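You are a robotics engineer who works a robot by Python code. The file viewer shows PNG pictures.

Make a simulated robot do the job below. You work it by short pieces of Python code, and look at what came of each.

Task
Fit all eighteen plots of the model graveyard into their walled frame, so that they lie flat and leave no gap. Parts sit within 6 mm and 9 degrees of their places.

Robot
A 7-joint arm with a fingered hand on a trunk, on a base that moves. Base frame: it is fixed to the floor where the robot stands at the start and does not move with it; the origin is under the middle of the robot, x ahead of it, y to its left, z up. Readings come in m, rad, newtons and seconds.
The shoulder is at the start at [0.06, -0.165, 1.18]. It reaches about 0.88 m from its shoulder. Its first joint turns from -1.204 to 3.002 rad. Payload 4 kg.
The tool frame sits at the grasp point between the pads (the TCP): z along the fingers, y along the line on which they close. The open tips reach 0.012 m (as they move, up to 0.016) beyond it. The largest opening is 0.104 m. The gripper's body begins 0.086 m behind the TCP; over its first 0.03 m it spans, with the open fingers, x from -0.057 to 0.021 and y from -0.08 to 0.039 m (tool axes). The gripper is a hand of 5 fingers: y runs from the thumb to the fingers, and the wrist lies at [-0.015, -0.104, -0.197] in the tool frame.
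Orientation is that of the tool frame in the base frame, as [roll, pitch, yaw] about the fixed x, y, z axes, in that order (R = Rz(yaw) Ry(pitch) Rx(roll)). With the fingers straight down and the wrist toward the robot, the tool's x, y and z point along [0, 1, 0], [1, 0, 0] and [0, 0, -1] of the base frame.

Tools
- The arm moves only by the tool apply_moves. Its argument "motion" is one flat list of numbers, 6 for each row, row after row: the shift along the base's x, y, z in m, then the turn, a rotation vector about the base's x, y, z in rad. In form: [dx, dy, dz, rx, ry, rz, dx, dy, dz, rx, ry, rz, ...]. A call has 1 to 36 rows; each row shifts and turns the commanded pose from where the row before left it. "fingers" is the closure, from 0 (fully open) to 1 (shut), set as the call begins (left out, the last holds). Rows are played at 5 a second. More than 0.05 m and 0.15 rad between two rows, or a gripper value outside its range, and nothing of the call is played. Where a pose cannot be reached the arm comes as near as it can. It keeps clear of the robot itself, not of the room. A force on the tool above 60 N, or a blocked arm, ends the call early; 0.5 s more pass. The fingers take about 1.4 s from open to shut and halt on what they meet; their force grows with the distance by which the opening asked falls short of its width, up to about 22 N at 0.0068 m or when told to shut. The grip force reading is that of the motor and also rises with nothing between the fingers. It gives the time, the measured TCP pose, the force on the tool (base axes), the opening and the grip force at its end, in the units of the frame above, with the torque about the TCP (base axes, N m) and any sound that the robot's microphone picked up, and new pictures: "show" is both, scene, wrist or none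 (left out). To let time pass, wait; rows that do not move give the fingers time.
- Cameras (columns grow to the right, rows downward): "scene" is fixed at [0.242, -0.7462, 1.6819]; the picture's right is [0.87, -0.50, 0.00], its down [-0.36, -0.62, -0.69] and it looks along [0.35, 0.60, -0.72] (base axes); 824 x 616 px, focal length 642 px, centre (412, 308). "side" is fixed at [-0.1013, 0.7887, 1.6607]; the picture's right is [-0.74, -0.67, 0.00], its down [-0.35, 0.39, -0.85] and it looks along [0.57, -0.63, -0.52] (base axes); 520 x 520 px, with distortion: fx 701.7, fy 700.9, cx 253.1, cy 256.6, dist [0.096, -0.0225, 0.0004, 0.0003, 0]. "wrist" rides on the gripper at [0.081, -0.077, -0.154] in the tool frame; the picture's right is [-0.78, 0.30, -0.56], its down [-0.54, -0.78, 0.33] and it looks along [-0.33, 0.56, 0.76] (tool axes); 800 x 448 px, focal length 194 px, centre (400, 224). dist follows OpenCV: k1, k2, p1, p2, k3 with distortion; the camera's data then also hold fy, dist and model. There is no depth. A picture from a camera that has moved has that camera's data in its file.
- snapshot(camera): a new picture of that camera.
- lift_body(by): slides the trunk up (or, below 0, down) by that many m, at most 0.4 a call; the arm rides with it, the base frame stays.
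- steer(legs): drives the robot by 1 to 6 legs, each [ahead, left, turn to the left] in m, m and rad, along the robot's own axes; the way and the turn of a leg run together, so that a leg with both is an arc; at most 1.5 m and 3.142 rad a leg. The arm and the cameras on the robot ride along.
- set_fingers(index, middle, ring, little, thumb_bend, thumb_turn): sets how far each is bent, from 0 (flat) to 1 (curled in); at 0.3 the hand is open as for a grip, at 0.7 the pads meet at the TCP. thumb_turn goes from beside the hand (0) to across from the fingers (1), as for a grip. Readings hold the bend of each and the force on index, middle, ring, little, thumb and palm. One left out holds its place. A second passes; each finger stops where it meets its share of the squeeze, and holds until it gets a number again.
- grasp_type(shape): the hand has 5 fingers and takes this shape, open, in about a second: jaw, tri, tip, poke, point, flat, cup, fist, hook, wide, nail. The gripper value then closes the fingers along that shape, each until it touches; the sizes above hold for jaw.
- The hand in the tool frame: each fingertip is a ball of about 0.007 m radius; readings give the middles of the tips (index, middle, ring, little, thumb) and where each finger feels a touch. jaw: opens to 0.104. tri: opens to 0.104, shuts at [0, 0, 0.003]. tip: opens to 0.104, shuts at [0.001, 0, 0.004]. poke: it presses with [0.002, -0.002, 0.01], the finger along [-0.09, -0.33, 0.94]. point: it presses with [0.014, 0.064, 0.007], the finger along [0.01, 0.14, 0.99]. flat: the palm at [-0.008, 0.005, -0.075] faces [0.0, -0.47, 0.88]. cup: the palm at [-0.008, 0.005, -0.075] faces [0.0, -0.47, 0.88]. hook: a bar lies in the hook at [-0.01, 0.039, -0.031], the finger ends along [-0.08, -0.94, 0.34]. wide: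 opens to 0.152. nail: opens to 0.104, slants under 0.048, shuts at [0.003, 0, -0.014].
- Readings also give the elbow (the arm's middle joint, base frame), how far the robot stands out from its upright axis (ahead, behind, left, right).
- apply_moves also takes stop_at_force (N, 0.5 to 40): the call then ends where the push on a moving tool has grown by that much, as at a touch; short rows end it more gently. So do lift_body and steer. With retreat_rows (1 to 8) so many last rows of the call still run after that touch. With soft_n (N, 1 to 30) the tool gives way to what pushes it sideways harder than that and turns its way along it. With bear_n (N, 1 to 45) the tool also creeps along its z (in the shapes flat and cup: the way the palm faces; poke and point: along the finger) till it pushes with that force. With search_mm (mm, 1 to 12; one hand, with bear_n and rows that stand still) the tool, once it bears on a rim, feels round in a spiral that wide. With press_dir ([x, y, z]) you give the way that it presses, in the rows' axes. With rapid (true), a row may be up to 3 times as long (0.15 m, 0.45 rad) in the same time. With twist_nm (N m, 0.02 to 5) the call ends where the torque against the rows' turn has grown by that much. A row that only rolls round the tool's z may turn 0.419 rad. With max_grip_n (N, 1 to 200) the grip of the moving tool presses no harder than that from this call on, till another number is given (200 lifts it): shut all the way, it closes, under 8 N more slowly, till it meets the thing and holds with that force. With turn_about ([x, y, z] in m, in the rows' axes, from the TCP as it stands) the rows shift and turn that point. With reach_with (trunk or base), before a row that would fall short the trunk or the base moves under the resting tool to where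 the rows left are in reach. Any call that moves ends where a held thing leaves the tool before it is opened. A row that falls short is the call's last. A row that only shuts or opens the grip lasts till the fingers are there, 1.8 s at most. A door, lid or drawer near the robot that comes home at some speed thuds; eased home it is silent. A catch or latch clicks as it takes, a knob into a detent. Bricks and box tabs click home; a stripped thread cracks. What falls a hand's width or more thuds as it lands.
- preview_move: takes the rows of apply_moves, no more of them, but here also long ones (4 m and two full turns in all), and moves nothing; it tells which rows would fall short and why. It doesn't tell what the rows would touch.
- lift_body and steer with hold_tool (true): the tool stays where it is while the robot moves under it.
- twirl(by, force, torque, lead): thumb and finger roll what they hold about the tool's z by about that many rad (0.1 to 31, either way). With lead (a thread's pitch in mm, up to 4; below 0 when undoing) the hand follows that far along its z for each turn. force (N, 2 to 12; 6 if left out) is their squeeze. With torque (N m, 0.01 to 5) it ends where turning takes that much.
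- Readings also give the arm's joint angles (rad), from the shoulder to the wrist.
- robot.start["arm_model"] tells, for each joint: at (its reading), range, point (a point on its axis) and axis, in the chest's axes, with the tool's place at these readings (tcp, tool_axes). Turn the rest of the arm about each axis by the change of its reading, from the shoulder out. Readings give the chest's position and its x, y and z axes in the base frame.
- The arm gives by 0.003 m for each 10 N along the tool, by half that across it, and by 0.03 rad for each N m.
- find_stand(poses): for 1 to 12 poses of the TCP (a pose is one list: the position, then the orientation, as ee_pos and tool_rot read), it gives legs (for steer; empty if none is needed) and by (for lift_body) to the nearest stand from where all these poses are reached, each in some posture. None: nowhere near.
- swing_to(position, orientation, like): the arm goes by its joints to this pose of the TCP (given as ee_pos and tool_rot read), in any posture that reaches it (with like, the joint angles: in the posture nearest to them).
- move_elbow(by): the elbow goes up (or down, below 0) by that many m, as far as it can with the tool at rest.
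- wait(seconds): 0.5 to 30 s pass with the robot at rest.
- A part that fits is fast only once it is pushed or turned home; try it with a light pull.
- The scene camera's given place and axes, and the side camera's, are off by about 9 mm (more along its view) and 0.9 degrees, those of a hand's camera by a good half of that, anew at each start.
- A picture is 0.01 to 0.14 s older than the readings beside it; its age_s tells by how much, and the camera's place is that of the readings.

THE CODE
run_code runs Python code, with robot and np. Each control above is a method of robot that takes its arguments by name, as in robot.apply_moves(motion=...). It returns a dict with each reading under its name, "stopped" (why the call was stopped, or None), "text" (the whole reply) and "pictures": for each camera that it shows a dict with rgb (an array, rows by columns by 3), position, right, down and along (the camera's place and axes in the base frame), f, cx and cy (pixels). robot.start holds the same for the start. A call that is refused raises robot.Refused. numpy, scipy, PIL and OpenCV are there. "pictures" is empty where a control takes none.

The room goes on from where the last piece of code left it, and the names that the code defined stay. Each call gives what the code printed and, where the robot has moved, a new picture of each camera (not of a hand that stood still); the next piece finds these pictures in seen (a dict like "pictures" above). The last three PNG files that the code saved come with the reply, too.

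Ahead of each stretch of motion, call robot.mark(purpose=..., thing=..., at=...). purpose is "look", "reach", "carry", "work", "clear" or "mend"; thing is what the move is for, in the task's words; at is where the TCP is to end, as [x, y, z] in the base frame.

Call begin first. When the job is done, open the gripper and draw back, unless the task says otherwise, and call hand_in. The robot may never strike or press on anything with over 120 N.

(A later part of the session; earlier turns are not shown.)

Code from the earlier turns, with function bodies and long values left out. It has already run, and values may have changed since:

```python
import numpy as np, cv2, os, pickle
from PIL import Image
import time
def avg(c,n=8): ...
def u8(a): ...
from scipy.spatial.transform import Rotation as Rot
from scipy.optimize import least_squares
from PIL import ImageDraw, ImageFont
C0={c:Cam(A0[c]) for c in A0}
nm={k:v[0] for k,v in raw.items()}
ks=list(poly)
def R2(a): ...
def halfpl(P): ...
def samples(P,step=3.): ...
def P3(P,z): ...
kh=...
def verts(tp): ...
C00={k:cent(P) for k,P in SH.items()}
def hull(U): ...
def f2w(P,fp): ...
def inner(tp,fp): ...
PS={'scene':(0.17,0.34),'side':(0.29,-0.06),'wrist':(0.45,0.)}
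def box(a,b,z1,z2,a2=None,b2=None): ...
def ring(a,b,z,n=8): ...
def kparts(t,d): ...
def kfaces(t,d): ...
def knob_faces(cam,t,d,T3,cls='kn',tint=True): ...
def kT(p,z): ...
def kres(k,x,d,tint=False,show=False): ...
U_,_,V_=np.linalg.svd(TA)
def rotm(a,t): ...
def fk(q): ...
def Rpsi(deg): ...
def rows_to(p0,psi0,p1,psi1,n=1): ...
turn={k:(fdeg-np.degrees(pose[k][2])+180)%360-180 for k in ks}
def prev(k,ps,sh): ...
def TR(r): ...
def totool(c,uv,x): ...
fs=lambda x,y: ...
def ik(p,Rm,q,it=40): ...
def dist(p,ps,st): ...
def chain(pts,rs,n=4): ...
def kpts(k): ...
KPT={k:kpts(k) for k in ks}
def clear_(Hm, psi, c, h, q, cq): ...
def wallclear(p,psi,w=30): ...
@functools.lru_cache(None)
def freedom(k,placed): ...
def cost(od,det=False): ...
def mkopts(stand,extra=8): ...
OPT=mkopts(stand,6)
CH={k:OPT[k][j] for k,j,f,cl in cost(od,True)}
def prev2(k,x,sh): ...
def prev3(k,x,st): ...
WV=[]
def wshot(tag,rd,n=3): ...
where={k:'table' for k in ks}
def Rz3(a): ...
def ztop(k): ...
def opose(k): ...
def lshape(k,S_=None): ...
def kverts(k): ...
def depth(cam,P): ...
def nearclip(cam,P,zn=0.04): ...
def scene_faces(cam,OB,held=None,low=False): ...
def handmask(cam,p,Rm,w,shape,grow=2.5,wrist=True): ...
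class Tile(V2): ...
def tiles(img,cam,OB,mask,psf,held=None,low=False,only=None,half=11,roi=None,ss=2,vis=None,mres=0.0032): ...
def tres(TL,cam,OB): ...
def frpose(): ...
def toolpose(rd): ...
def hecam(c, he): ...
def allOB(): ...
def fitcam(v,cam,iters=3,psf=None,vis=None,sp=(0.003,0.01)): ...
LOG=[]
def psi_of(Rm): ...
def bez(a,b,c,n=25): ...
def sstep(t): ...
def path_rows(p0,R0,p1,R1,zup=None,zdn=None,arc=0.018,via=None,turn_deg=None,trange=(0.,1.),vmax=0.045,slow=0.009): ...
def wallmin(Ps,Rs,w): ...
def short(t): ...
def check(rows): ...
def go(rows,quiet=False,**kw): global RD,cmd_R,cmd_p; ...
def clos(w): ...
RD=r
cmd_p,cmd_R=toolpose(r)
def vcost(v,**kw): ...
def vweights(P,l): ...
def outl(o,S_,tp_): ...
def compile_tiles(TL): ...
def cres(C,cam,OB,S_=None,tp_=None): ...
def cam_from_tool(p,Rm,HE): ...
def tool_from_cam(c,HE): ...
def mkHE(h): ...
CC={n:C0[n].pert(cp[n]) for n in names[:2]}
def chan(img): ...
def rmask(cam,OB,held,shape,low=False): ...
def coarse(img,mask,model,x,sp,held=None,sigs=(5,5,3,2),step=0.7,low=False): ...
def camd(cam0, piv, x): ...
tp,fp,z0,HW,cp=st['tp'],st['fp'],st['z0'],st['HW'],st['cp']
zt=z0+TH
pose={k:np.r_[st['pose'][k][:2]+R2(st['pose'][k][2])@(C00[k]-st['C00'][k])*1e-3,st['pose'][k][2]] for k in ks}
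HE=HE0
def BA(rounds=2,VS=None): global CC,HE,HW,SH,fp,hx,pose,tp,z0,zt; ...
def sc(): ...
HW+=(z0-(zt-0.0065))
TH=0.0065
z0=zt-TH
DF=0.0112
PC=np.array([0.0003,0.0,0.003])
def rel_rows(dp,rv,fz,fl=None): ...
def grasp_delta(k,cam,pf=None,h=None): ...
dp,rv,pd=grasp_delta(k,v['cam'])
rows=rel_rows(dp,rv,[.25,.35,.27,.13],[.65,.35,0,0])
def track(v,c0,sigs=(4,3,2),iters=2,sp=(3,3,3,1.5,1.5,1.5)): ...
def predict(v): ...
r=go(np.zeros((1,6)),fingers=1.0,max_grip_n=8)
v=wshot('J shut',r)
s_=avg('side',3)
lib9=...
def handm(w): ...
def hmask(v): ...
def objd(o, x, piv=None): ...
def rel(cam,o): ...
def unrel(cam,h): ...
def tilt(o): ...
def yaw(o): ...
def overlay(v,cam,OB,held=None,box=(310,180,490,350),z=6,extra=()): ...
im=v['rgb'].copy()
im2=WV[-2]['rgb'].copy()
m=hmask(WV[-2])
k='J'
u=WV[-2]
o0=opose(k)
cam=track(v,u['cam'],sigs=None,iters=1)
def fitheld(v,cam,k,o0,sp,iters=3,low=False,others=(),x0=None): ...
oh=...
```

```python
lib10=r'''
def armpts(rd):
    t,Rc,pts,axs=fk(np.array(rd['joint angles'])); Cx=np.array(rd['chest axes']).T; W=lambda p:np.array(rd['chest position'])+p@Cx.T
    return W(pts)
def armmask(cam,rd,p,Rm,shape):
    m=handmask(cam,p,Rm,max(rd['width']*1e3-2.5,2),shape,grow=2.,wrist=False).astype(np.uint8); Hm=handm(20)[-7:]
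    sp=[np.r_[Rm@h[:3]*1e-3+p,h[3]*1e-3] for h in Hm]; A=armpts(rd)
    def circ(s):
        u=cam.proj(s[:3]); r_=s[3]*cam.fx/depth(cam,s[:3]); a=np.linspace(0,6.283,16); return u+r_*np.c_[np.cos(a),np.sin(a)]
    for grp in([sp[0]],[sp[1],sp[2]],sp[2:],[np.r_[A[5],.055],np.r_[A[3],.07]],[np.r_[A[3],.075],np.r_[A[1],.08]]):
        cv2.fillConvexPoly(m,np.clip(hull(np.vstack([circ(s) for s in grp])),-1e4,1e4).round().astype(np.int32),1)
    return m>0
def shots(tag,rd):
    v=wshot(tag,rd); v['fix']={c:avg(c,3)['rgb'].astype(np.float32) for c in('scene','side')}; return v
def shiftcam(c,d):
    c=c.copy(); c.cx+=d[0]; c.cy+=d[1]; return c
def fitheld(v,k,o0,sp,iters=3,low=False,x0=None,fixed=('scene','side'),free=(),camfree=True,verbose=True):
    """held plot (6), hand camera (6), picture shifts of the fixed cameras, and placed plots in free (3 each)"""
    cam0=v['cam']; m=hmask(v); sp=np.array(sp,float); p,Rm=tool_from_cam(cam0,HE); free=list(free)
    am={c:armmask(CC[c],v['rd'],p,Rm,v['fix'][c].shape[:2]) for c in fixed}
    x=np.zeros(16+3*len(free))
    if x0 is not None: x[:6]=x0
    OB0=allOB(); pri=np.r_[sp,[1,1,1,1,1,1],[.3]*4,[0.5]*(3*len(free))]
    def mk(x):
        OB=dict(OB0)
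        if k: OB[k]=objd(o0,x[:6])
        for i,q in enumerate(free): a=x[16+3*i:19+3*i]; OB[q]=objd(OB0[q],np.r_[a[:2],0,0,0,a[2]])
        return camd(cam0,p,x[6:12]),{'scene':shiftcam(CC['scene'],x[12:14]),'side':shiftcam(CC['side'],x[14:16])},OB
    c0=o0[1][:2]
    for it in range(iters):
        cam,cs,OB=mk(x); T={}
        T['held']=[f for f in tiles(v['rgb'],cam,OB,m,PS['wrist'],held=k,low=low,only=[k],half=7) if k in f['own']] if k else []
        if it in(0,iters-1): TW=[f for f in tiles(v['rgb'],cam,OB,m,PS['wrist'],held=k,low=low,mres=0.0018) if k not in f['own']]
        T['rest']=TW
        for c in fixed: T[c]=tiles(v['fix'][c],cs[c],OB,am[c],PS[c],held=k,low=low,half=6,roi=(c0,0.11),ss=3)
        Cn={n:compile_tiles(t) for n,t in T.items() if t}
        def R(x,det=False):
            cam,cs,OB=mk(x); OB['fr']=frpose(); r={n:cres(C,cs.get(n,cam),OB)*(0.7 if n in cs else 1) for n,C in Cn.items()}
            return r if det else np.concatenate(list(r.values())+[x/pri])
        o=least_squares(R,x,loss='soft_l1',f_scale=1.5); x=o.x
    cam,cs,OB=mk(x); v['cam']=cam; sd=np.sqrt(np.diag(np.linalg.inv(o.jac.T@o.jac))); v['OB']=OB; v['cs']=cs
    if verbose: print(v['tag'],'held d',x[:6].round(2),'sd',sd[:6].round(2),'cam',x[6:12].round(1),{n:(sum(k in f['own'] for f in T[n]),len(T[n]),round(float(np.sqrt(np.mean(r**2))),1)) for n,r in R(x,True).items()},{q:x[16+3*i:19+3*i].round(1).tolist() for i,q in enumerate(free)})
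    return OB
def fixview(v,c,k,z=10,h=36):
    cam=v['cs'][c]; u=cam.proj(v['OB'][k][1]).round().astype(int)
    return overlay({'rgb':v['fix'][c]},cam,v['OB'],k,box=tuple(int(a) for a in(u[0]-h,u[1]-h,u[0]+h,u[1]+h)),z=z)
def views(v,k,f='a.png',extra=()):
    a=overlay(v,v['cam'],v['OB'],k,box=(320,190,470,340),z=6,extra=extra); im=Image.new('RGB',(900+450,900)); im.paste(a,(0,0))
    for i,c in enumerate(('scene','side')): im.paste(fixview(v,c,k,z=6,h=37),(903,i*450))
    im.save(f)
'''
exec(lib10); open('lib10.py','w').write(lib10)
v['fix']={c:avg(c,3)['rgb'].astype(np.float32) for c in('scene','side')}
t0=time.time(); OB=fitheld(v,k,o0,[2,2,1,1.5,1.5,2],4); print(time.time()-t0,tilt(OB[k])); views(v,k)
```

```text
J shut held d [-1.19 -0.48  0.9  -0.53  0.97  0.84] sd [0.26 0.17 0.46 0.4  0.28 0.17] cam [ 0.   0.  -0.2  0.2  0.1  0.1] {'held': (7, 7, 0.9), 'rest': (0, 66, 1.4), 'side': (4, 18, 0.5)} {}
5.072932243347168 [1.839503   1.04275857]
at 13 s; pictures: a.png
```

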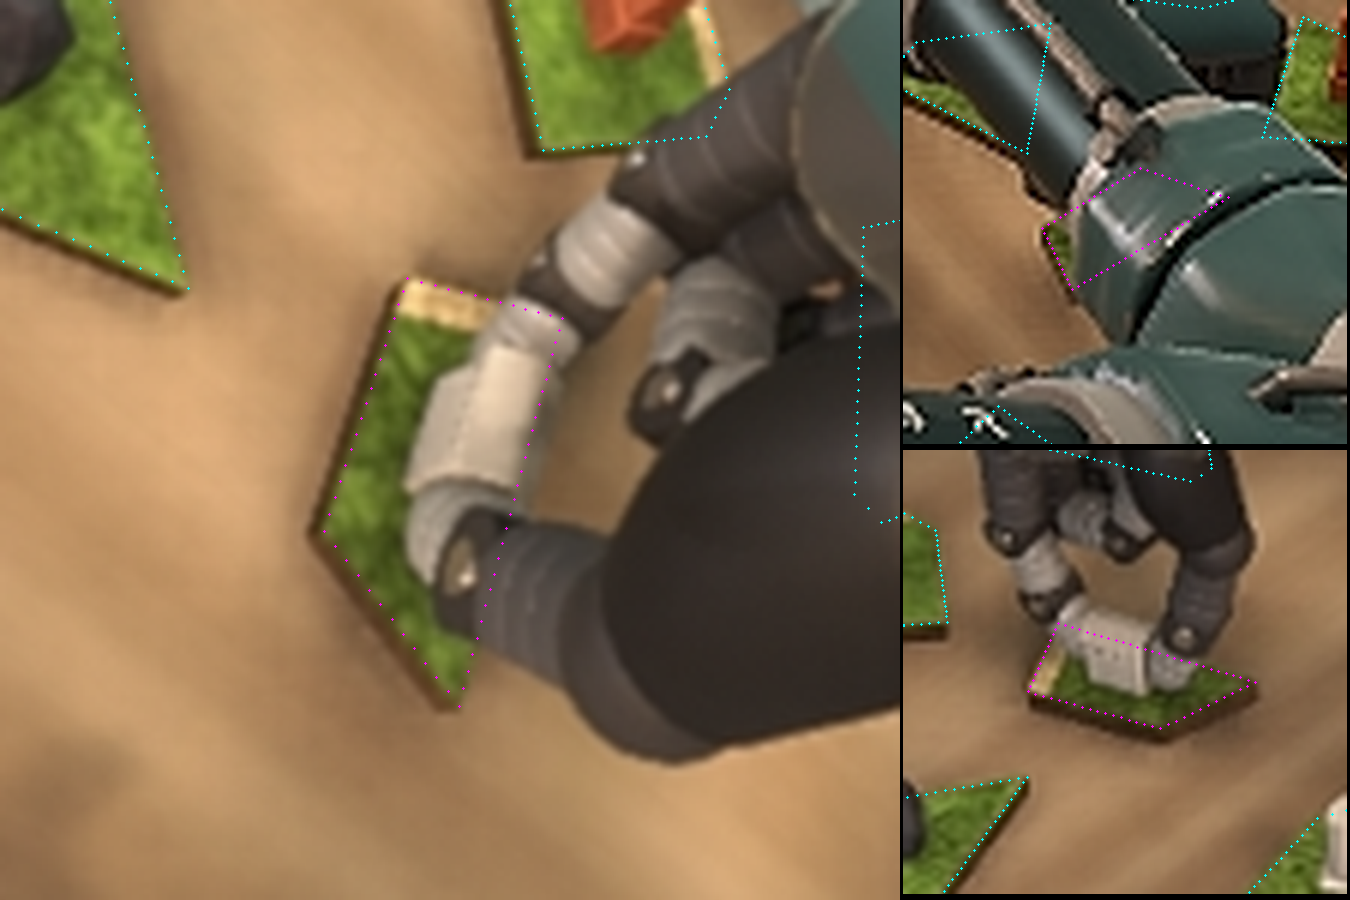

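```python
lib11=r'''
def zfloor(): return z0+HW-DF
def nominal(k,off=(0,0),dz=0.,da=0.): return Rz3(fp[2]+da),np.r_[f2w(C00[k]+np.asarray(off,float),fp),zfloor()+TH+dz]
def tool_for(o,hand):
    c=C0['wrist'].copy(); c.R=hand[0]@o[0].T; c.pos=o[1]-c.R.T@hand[1]; return tool_from_cam(c,HE)
def bias(p,ps):
    """vision pose minus reading, from the views so far"""
    X=[];Y=[]
    for v in WV:
        if 'cam' in v:
            pv_,Rv=tool_from_cam(v['cam'],HE); pr,Rr=toolpose(v['rd']); X.append(np.r_[pr/[.25,.25,.3],psi_of(Rr)/70]); Y.append(np.r_[pv_-pr,Rot.from_matrix(Rv@Rr.T).as_rotvec()])
    X=np.array(X);Y=np.array(Y); kf=lambda a,b:np.exp(-0.5*((a[:,None]-b[None])**2).sum(-1))+0.3
    return (kf(np.r_[p/[.25,.25,.3],ps/70][None],X)@np.linalg.solve(kf(X,X)+0.08*np.eye(len(X)),Y))[0]
def tocmd(p,Rm):
    b=bias(p,psi_of(Rm)); return p-b[:3],Rot.from_rotvec(-b[3:]).as_matrix()@Rm
def predict(v):
    u=[w for w in WV if 'cam' in w and w is not v][-1]; p,Rm=tool_from_cam(u['cam'],HE); pu,Ru=toolpose(u['rd']); pv_,Rv=toolpose(v['rd'])
    if np.linalg.norm(pv_-pu)<0.06 and abs(psi_of(Rv)-psi_of(Ru))<15: return cam_from_tool(pv_+p-pu,Rv@Ru.T@Rm,HE)
    b=bias(pv_,psi_of(Rv)); return cam_from_tool(pv_+b[:3],Rot.from_rotvec(b[3:]).as_matrix()@Rv,HE)
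def inframe(k,o):
    return ((o[1][:2]-fp[:2])@R2(fp[2])*1e3-C00[k]).round(2),round(float(np.degrees((yaw(o)-fp[2]+np.pi)%(2*np.pi)-np.pi)),2)
def fpoly(k,o,h=0.): return ((P3(lshape(k),h)@o[0].T+o[1])[:,:2]-fp[:2])@R2(fp[2])*1e3
def sep(P,Q): 
    a=max(((Q@n-c).min()) for n,c in zip(*halfpl(P))); b=max(((P@n-c).min()) for n,c in zip(*halfpl(Q))); return max(a,b)
def gaps(k,P):
    V=verts(tp); Ff=np.array([V['c%d'%i] for i in range(5)]); g={}
    for i,(n,c) in enumerate(zip(*halfpl(Ff))):
        d=(c-P@n).min()
        if d<8: g['w%d'%i]=d
    for q in ks:
        if q!=k and where[q]=='frame' and np.linalg.norm(C00[q]-C00[k])<90:
            d=sep(P,fpoly(q,opose(q)))
            if d<8: g[q]=d
    return g
def rg(g): return {a:round(float(b),1) for a,b in g.items()}
def low(k,o): return ((P3(lshape(k),-TH)@o[0].T+o[1])[:,2].min()-zfloor())*1e3
def carry(k,off,hover=0.016,dry=False,**kw):
    x=CH[k]; o=nominal(k,off,hover); p1,R1=tocmd(*tool_for(o,HAND))
    below=tool_for(o,HAND)[0][2]-(o[1][2]-TH)
    near=[kh[q]+.002 for q in ks if where[q]=='frame']; zdn=zfloor()+TH+max(near+[0.016])+0.003+below
    zup=max(cmd_p[2]+0.022,zfloor()+0.041+below)
    rows,Ps,Rs=path_rows(cmd_p,cmd_R,p1,R1,zup=zup,zdn=zdn,turn_deg=turn[k],**kw)
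    wm=wallmin(Ps,Rs,x['w']); t=check(rows); cl=pathclear(k,Ps,Rs); print(len(rows),'rows; wall',round(wm),'clear',cl,t)
    if t or wm<2 or dry or cl[0]<3: return None
    robot.mark(purpose='carry',thing='plot with the '+nm[k],at=[float(a) for a in tool_for(nominal(k),HAND)[0]])
    return go(rows)
def pathclear(k,Ps,Rs,w=None,skip=1):
    """least distance (mm) of the held plot and the fingers to the other tombstones along a path"""
    Hm=handm(w or CH[k]['w'])[:-7]; best=(99,'')
    pts={q:(KPT[q]*1e-3)@opose(q)[0].T+opose(q)[1] for q in ks if where[q]!='hand'}
    Pd=np.array([Ps[i]+(Ps[i+1]-Ps[i])*t for i in range(len(Ps)-1) for t in(0,.33,.67)]+[Ps[-1]]); Rd=[Rs[i+(t>.5)] for i in range(len(Ps)-1) for t in(0,.33,.67)]+[Rs[-1]]
    for p,Rm in list(zip(Pd,Rd))[skip:]:
        b=bias(p,psi_of(Rm)); p=p+b[:3]; S_=np.c_[Hm[:,:3]*1e-3@Rm.T+p,Hm[:,3]*1e-3]
        if k and where[k]=='hand':
            o=unrel(cam_from_tool(p,Rm,HE),HAND); Q=samples(lshape(k)*1e3,5.)[0]*1e-3; S_=np.vstack([S_,np.c_[P3(np.vstack([Q,Q*.5]),-TH)@o[0].T+o[1],np.zeros(2*len(Q))]])
        for q,P in pts.items():
            if np.linalg.norm(pose[q][:2]-p[:2])<0.1:
                d=(np.linalg.norm(S_[:,None,:3]-P[None],axis=2)-S_[:,3:4]).min()*1e3
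                if d<best[0]: best=(round(float(d),1),q)
    return best
def locate(v,k,sigs=(4,3,2),low=False):
    c0=predict(v); p_,_=tool_from_cam(c0,HE); OB=allOB()
    def model(x):
        c=camd(c0,p_,x); return c,(dict(OB,**{k:unrel(c,HAND)}) if k else OB)
    if sigs: c0=model(coarse(v['rgb'],hmask(v),model,np.zeros(6),np.array([2.5,2.5,2.5,1,1,1]),held=k,sigs=sigs,low=low))[0]
    x=np.zeros(6); m=hmask(v); c1=c0
    for it in range(2):
        cam,O2=model(x); TL=[f for f in tiles(v['rgb'],cam,O2,m,PS['wrist'],held=k,low=low,mres=0.002) if k not in f['own']]; C=compile_tiles(TL); O2=dict(OB,fr=frpose())
        o=least_squares(lambda x:np.r_[cres(C,camd(c0,p_,x),O2),x/2],x,loss='soft_l1',f_scale=1.5); x=o.x
    v['cam']=cam=camd(c0,p_,x); p,Rm=tool_from_cam(cam,HE); pr,Rr=toolpose(v['rd'])
    print(v['tag'],'fit',np.sqrt(np.mean(o.fun**2)).round(2),np.mean([f['rms'] for f in TL]).round(1),len(TL),'vision-reading',((p-pr)*1e3).round(1),(Rot.from_matrix(Rm@Rr.T).as_rotvec()*1e3).round(0),'vision-cmd',((p-cmd_p)*1e3).round(1))
    return cam
def report(k,o): print(k,'off',*inframe(k,o),'tilt',tilt(o).round(1),'low',round(low(k,o),2),'gaps',rg(gaps(k,fpoly(k,o,-TH))))
'''
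exec(lib11); open('lib11.py','w').write(lib11)
HAND=rel(v['cam'],OB[k])
r=carry(k,(0,3.0))
if r:
    v=shots('J over',r); cam=locate(v,k); OB=fitheld(v,k,unrel(cam,HAND),[.6,.6,.6,.7,.7,.6],3); report(k,OB[k]); views(v,k)
```

```text
14 rows; wall 126 clear (54.2, 'P') 
t16.5 p[ 0.6623 -0.2497  0.8961] psi3.3 err[-0.9  2.8  0.5] [-0. -0.  4.] F[0.0, -0.3, 0.3] w19.4 g7.9 ff6.1,0.1,0.0,5.9 elb[ 0.37 -0.52  1.2 ] q[ 0.83  1.49 -1.32  2.26  0.5  -0.93  1.31] {'touch': [[0.0002, 0.0111, 0.0019], None, None, None, [-0.0004, -0.0096, 0.0012]], "joints allow a turn about the tool's z of": [1.92, -0.524]}
J over fit 1.29 6.9 70 vision-reading [ 0.8 -0.8 -1.6] [-0.  1.  1.] vision-cmd [-0.1  2.  -1.1]
J over held d [ 0.1   0.31  0.15 -0.26 -0.28  0.03] sd [0.2  0.17 0.31 0.46 0.28 0.17] cam [ 0.1  0.1 -0.1 -0.1 -0.  -0. ] {'held': (7, 7, 0.5), 'rest': (0, 70, 1.4), 'scene': (4, 8, 0.6), 'side': (3, 11, 0.6)} {}
J off [-0.12  5.22] 0.27 tilt [-0.6  0.5] low 14.69 gaps {'w1': 5.8}
at 16 s; pictures: scene, wrist, side, a.png
```

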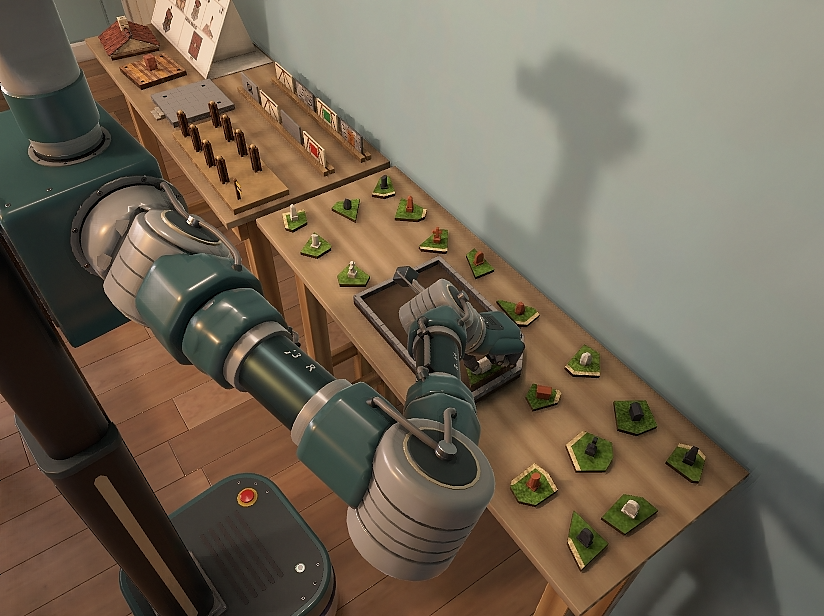

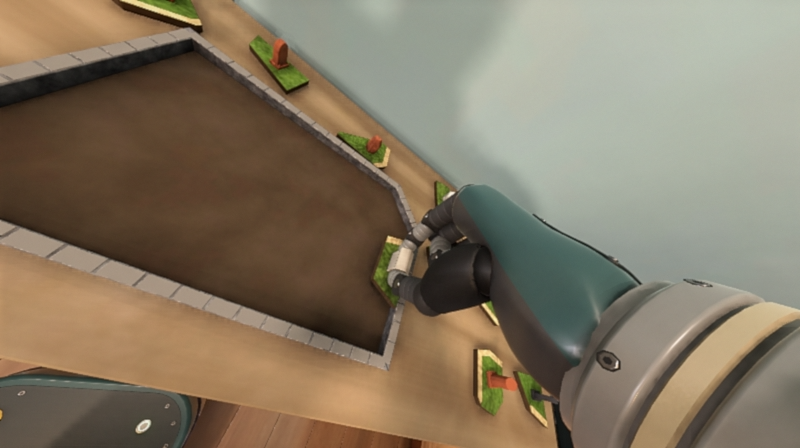

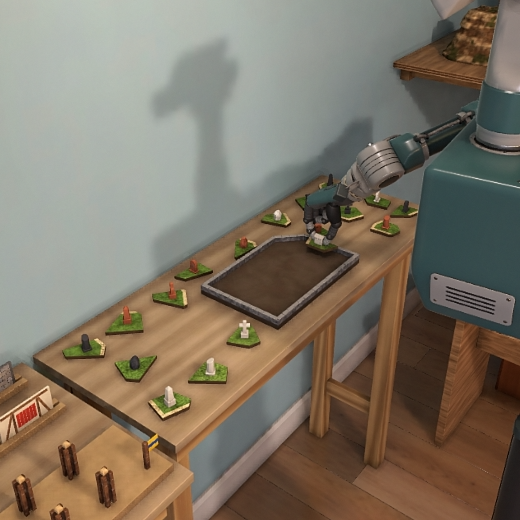

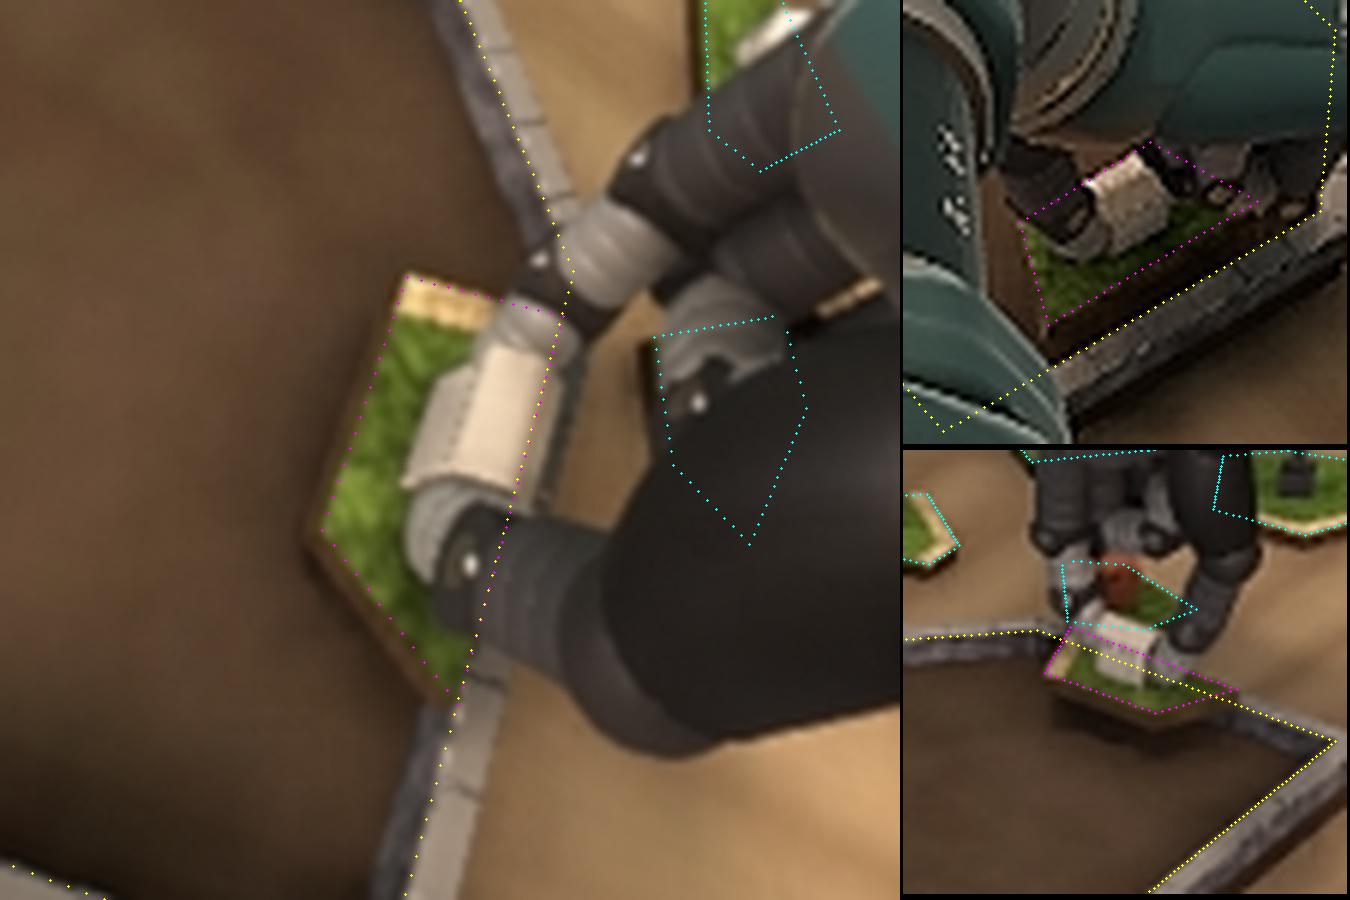

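```python
lib12=r'''
def lower_rows(k,o,via,end,zend=0.3,da=0.,zvia=5.5):
    """rows that take the held plot from pose o to offset via at the rim, then to offset end on the floor"""
    p0,R0=tool_from_cam(V_['cam'],HE); l0=low(k,o); wp=[]
    if l0>zvia+4: wp+=[(via,max(l0-2.5,zvia+3) if l0<13 else 12.),(via,zvia)]
    elif l0>zvia: wp+=[(via,zvia)]
    if l0>2.5: wp+=[((np.array(via)+np.array(end)*1.5)/2.5,zend+1.3)]
    wp+=[(end,zend)]; rows=[]
    for off,z in wp:
        p,Rm=tool_for(nominal(k,off,z*1e-3,da),HAND); rows.append(np.r_[p-p0,Rot.from_matrix(Rm@R0.T).as_rotvec()]); p0,R0=p,Rm
    return np.array(rows)
def remeasure(k,tag,r,low=True,sigs=(2,),sp=(.5,.5,.4,.5,.5,.5),free=()):
    global HAND,V_,OB
    V_=v=shots(k+' '+tag,r); cam=locate(v,k,sigs=sigs,low=low); OB=fitheld(v,k,unrel(cam,HAND),sp,3,low=low,free=free); HAND=rel(v['cam'],OB[k]); report(k,OB[k]); return OB[k]
'''
exec(lib12); open('lib12.py','w').write(lib12)
V_=v; HAND=rel(v['cam'],OB[k])
rows=lower_rows(k,OB[k],(0,2.5),(0,0.0),0.3); print((rows*1e3).round(1))
r=go(rows); o=remeasure(k,'down',r); views(V_,k)
```

```text
[[ 0.4 -2.8 -3.   8.7  9.8 -4.6]
 [ 0.   0.  -6.5  0.   0.   0. ]
 [ 0.1 -1.5 -3.9  0.   0.   0. ]
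 [ 0.1 -1.  -1.3  0.   0.   0. ]]
t17.6 p[ 0.6626 -0.2559  0.8845] psi2.8 err[-1.2  1.9  3.6] [-2. -3.  2.] F[0.5, 1.2, -0.1] w19.4 g8.0 ff6.2,0.0,0.0,6.1 elb[ 0.37 -0.52  1.2 ] q[ 0.81  1.49 -1.34  2.23  0.48 -0.89  1.32] {'touch': [[0.0001, 0.0115, 0.0028], None, None, None, [-0.0006, -0.01, 0.0012]], "joints allow a turn about the tool's z of": [1.92, -0.524]}
J down fit 1.4 7.5 66 vision-reading [ 1.5 -0.7 -2.6] [-0.  2.  0.] vision-cmd [0.3 1.2 1.1]
J down held d [ 0.15  0.6   0.18 -0.06 -0.13  0.4 ] sd [0.2  0.19 0.33 0.39 0.27 0.18] cam [ 0.1  0.2 -0.1 -0.2 -0.  -0.1] {'held': (7, 7, 0.9), 'rest': (0, 65, 1.5), 'scene': (2, 7, 0.7), 'side': (3, 9, 0.5)} {}
J off [ 0.45 -0.38] 0.62 tilt [-0.3  0.2] low 2.55 gaps {'w1': -0.0}
at 18 s; pictures: scene, wrist, side, a.png
```

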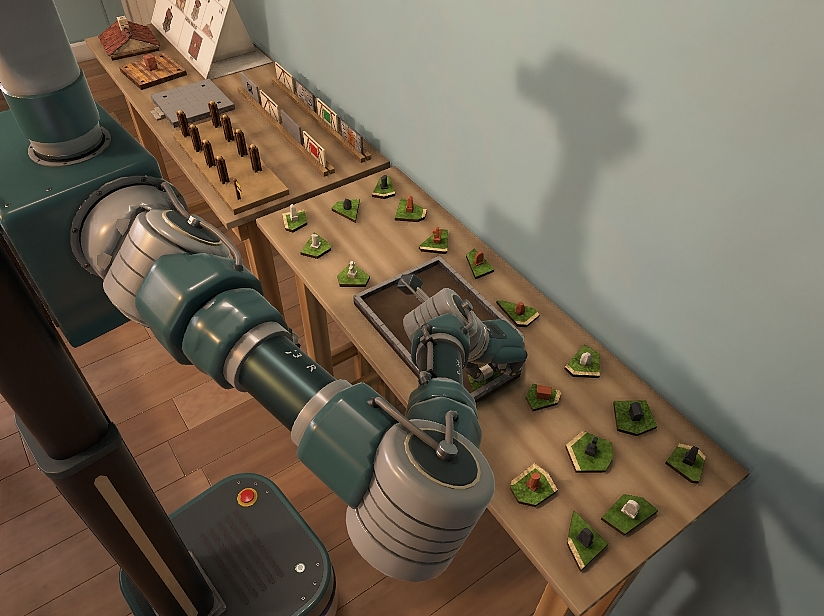

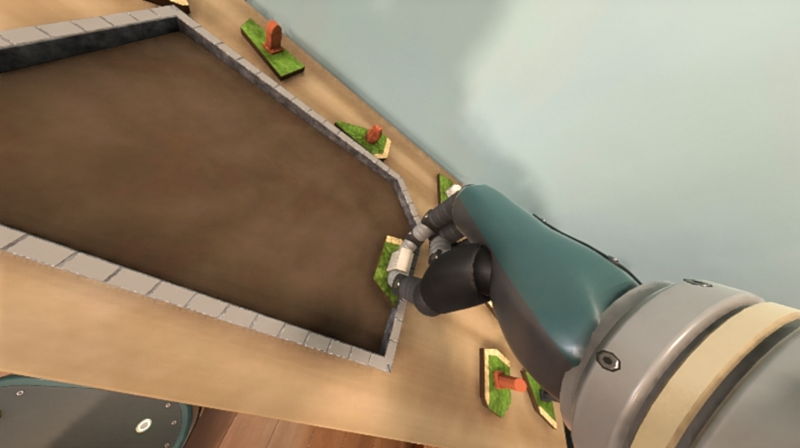

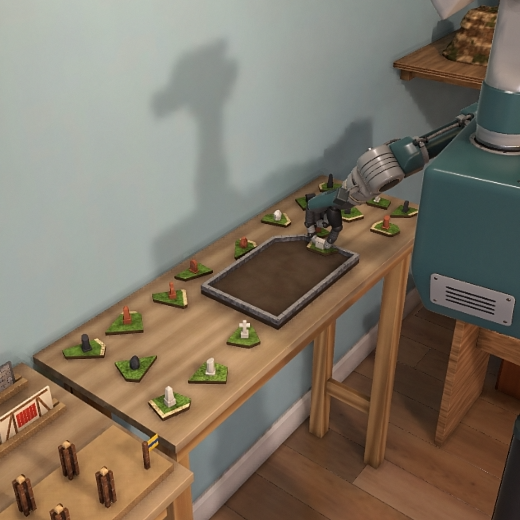

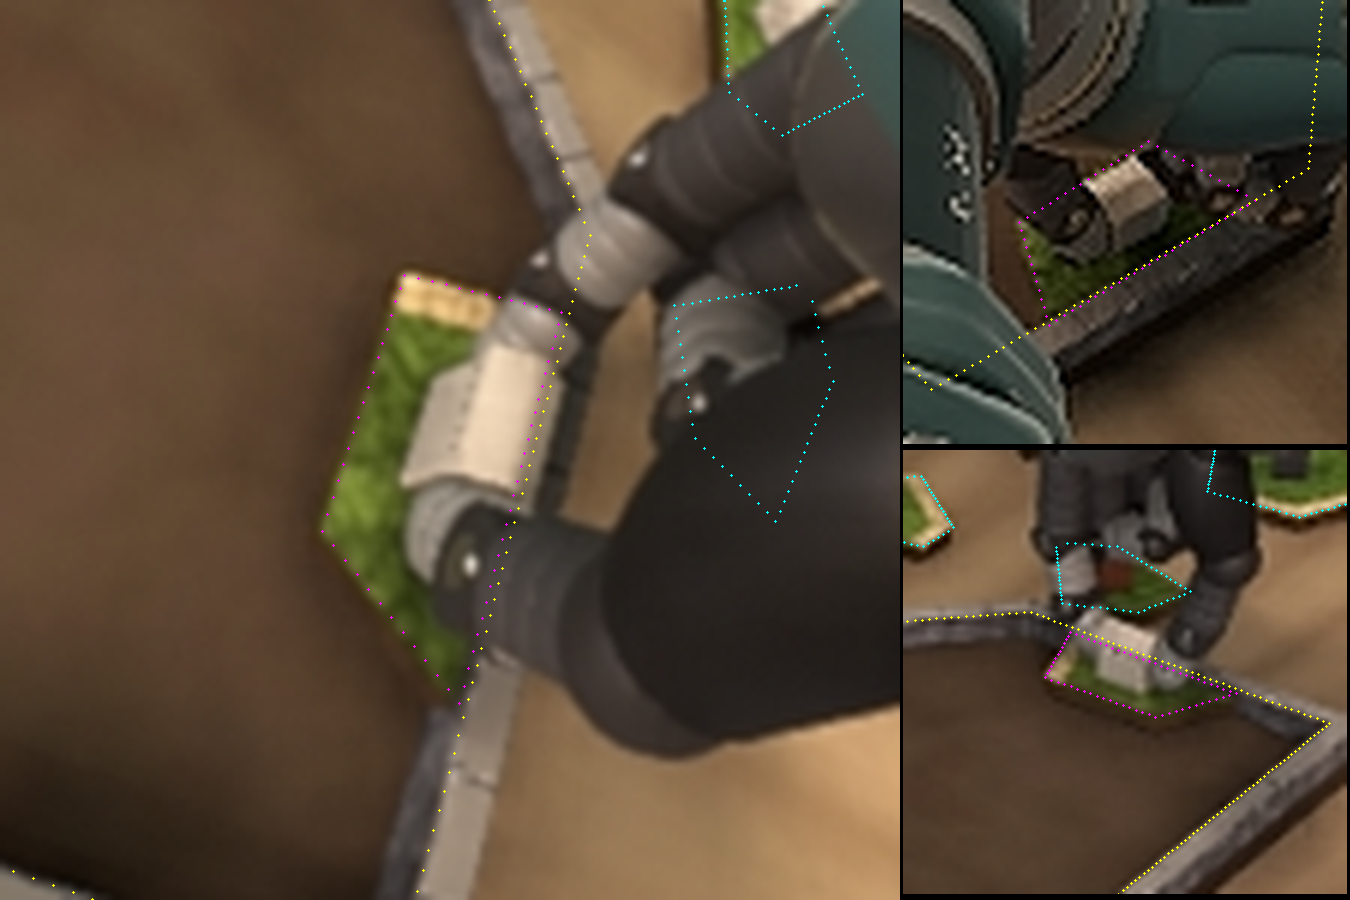

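```python
p0,R0=tool_from_cam(V_['cam'],HE); p,Rm=tool_for(nominal(k,(0,0.1),-0.0003),HAND)
d=np.r_[p-p0,Rot.from_matrix(Rm@R0.T).as_rotvec()]; print(d*1e3)
r=go([d*0.7,d*0.3]); o=remeasure(k,'set',r,sigs=None); views(V_,k)
for c,R_,rd in LOG: print(rd['time'],((np.array(rd['ee_pos'])-c)*1e3).round(1),rd['joint angles'],rd['chest position'],rd['trunk travel left (down, up)'])
```

```text
[ -0.42255306   0.40347194  -3.04118762   3.98771289   5.63059041 -10.86628252]
t18.2 p[ 0.6625 -0.2551  0.8829] psi2.4 err[-0.9  2.3  5.1] [-0. -2.  6.] F[-0.6, 0.6, 4.9] w20.0 g8.0 ff7.6,0.0,0.0,7.2 elb[ 0.38 -0.51  1.2 ] q[ 0.81  1.48 -1.33  2.22  0.48 -0.89  1.33] {'touch': [[0.0001, 0.0107, 0.0024], None, None, None, [0.0008, -0.0096, 0.0012]], "joints allow a turn about the tool's z of": [1.92, -0.524]}
J set fit 1.34 6.6 66 vision-reading [ 1.4 -0.6 -2.7] [-2.  2. -0.] vision-cmd [0.6 1.7 2.4]
J set held d [ 0.39 -0.22  0.12 -0.06 -0.12  0.36] sd [0.18 0.16 0.31 0.36 0.25 0.17] cam [-0.   0.  -0.  -0.1 -0.1 -0. ] {'held': (7, 7, 0.5), 'rest': (0, 66, 1.4), 'scene': (1, 6, 0.6), 'side': (4, 10, 0.5)} {}
J off [0.58 0.14] 0.91 tilt [-0.2  0. ] low 1.11 gaps {'w1': 0.3}
9.4 [1.6 1.7 1.6] [1.1, 0.262, -1.414, 1.756, 0.496, -1.55, 1.365] [0.1864, -0.044, 1.2312] [-0.725, 0.185]
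10.6 [-0.   1.5  1. ] [1.042, 0.269, -1.45, 1.731, 0.424, -1.487, 1.381] [0.1863, -0.044, 1.2312] [-0.725, 0.185]
12.5 [-0.1  1.5  0.6] [1.042, 0.269, -1.45, 1.731, 0.422, -1.487, 1.381] [0.1863, -0.044, 1.2312] [-0.725, 0.185]
16.5 [-0.9  2.8  0.5] [0.833, 1.492, -1.323, 2.264, 0.496, -0.927, 1.312] [0.1857, -0.0453, 1.2281] [-0.725, 0.185]
17.6 [-1.2  1.9  3.6] [0.812, 1.489, -1.335, 2.231, 0.48, -0.892, 1.325] [0.1856, -0.045, 1.2281] [-0.725, 0.185]
18.2 [-0.9  2.3  5.1] [0.81, 1.485, -1.333, 2.225, 0.485, -0.892, 1.33] [0.1847, -0.0461, 1.2292] [-0.725, 0.185]
at 18 s; pictures: scene, wrist, side, a.png
```

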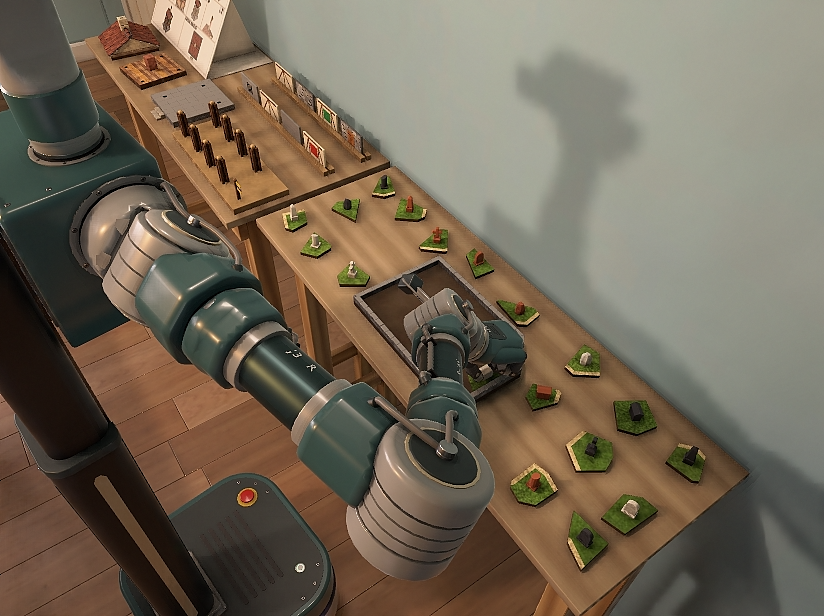

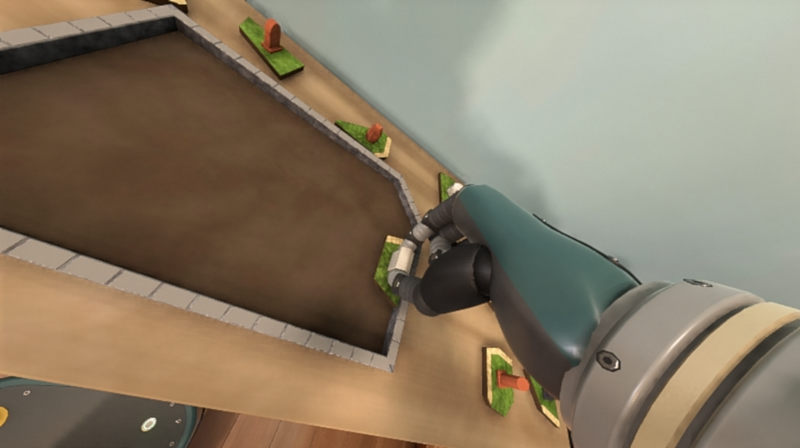

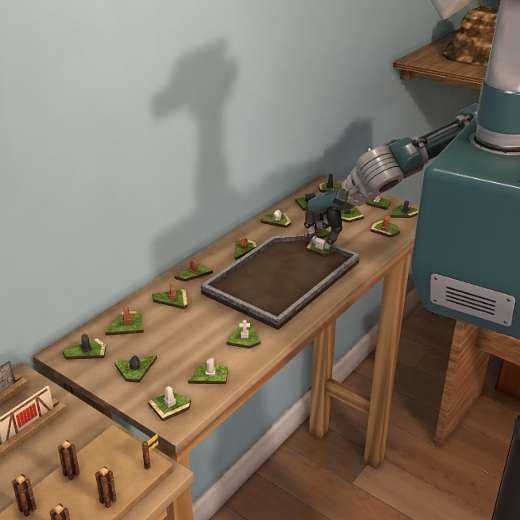

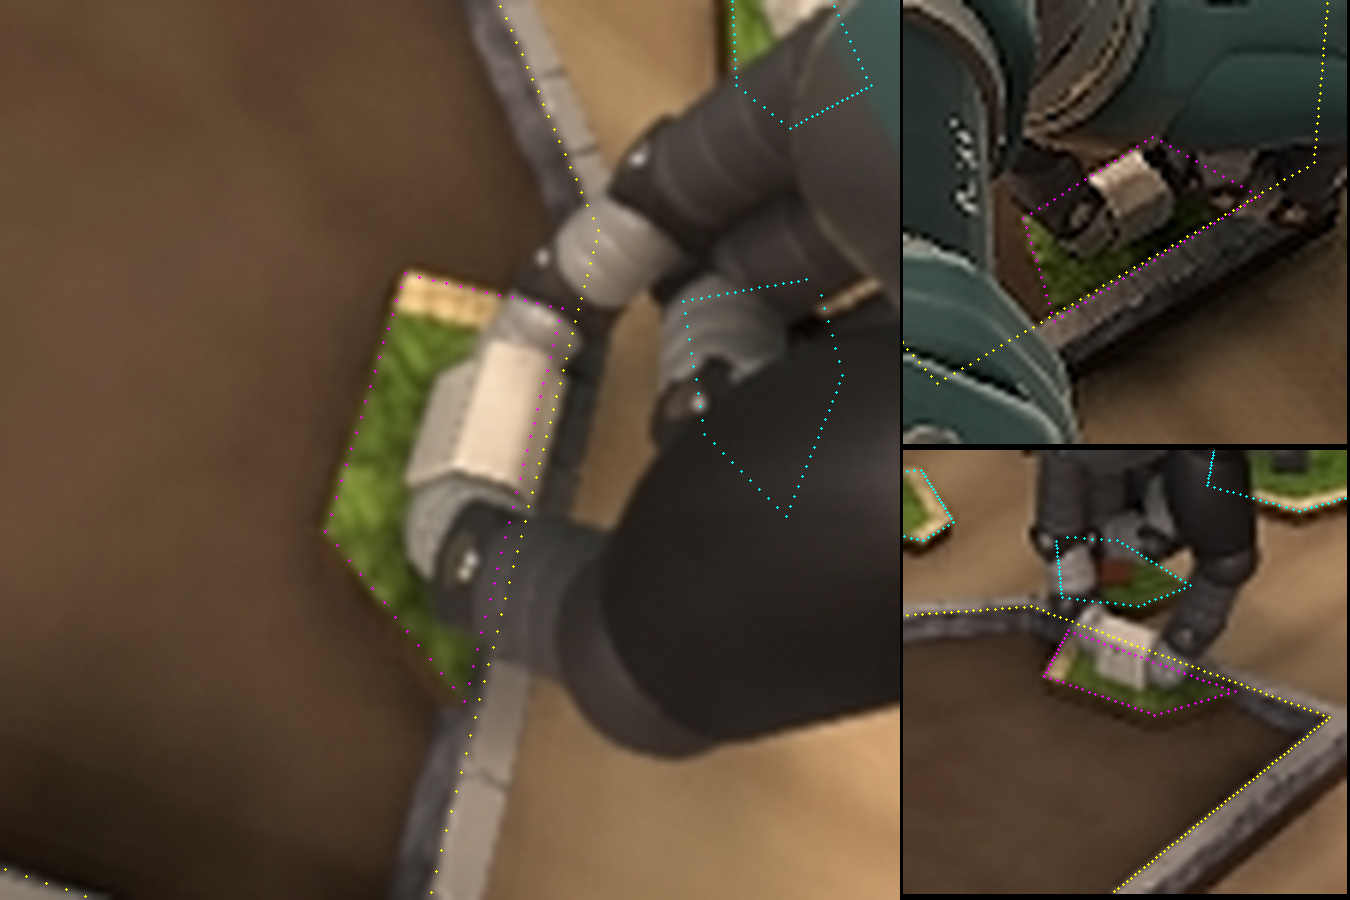

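```python
lib13=r'''
def settle(k,o):
    where[k]='frame'; c=o[1]+o[0]@np.array([0,0,-TH]); pose[k]=np.r_[c[:2],yaw(o)]
def release(k,w):
    robot.mark(purpose='clear',thing='plot with the '+nm[k],at=[float(a) for a in cmd_p+[0,0,0.04]])
    r=go(np.zeros((1,6)),fingers=clos(w)); settle(k,OB[k]); return r
def reach(k,w=None,dry=False,above=None,**kw):
    x=CH[k]; ps=x['pick']+((np.degrees(pose[k][2])+x['pf']-x['pick']+180)%360-180); R1=Rpsi(ps)
    hov=(above or max(kh[k]*1e3+10,x['h']+16))*1e-3
    p1,R1=tocmd(np.r_[pose[k][:2],ztop(k)+hov]-R1@PC,R1)
    zup=max(cmd_p[2]+0.012,zfloor()+TH+max([kh[q] for q in ks if where[q]=='frame']+[0.])+0.012) if cmd_p[2]<0.93 else None
    rows,Ps,Rs=path_rows(cmd_p,cmd_R,p1,R1,zup=zup,zdn=max(p1[2]+0.008,0.905),turn_deg=ps-PSI(),**kw)
    wv=w or RD['width']*1e3; wm=wallmin(Ps,Rs,wv); t=check(rows); cl=pathclear(None,Ps,Rs,wv,skip=5); print(len(rows),'rows; wall',round(wm),'clear',cl,t)
    if t or wm<2 or dry or cl[0]<0: return None
    robot.mark(purpose='reach',thing='plot with the '+nm[k],at=[float(a) for a in np.r_[pose[k][:2],ztop(k)+x['h']*1e-3+.003]])
    return go(rows,**({'fingers':clos(w)} if w else {}))
def PSI():
    a=psi_of(cmd_R); return a if a>-135 else a+360
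def hoverlook(k,r,free=()):
    global V_,OB
    V_=v=shots(k+' hover',r); cam=locate(v,None); OB=fitheld(v,None,opose(k),[1]*6,2,free=[k]+list(free),fixed=())
    for q in [k]+list(free): pose[q]=np.r_[OB[q][1][:2],yaw(OB[q])]
    dp,rv,pd=grasp_delta(k,v['cam']); print('to go',(dp*1e3).round(1),(rv*1e3).round(0))
    overlay(v,v['cam'],OB,k,box=(310,200,470,340),z=6).save('a.png')
'''
exec(lib13); open('lib13.py','w').write(lib13)
DF=0.0105
r=release(k,30); v=shots('J open',r); V_=v; cam=locate(v,None,sigs=None); OB=fitheld(v,None,opose(k),[1]*6,3,free=[k]); pose[k]=np.r_[OB[k][1][:2],yaw(OB[k])]; report(k,opose(k))
k='E'; CH['E']=[x for x in OPT['E'] if x['pf']==-60][0]
r=reach(k)
if r: hoverlook(k,r,['J'])
report('J',opose('J'))
```

```text
t20.6 p[ 0.6624 -0.2554  0.8834] psi2.3 err[-1.   2.   5.6] [-2.  2.  3.] F[-0.9, 0.3, 0.2] w31.8 g0.0 ff0.0,0.1,0.0,0.0 elb[ 0.37 -0.52  1.2 ] q[ 0.81  1.48 -1.33  2.23  0.49 -0.9   1.33] {'mean force': [-0.19, 0.4, 0.36], "joints allow a turn about the tool's z of": [1.92, -0.524]}
J open fit 1.32 6.6 70 vision-reading [ 1.4 -0.6 -2.7] [-2.  1.  1.] vision-cmd [0.4 1.4 2.9]
J open held d [0. 0. 0. 0. 0. 0.] sd [1. 1. 1. 1. 1. 1.] cam [ 0.  -0.1  0.   0.1  0.   0.1] {'rest': (0, 70, 1.3), 'scene': (0, 6, 0.7), 'side': (0, 11, 0.6)} {'J': [0.5, -0.3, 0.1]}
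J off [ 1.12 -0.18] 1.14 tilt [0. 0.] low 0.0 gaps {'w1': -0.1}
8 rows; wall 16 clear (6.5, 'J') 
t22.7 p[ 0.8009 -0.1632  0.8982] psi27.2 err[-1.8  0.7  2.5] [ 0. -2. -0.] F[-0.6, -0.4, -0.4] w32.2 g0.0 ff0.0,0.0,0.0,0.0 elb[ 0.49 -0.44  1.14] q[ 1.03  1.06 -1.26  1.73  1.   -0.85  0.48] {"joints allow a turn about the tool's z of": [2.793, -2.967]}
E hover fit 1.36 6.2 68 vision-reading [ 3.3 -0.  -2. ] [-0. -2.  1.] vision-cmd [1.5 0.6 0.4]
E hover held d [0. 0. 0. 0. 0. 0.] sd [1. 1. 1. 1. 1. 1.] cam [-0.  -0.  -0.   0.  -0.1  0. ] {'rest': (0, 67, 1.3)} {'E': [-0.4, -0.2, -0.2], 'J': [0.0, 0.0, 0.0]}
to go [ -0.2  -0.1 -26.1] [-1.  6. -8.]
J off [ 1.12 -0.18] 1.14 tilt [0. 0.] low 0.0 gaps {'w1': -0.1}
at 23 s; pictures: scene, wrist, side, a.png
```

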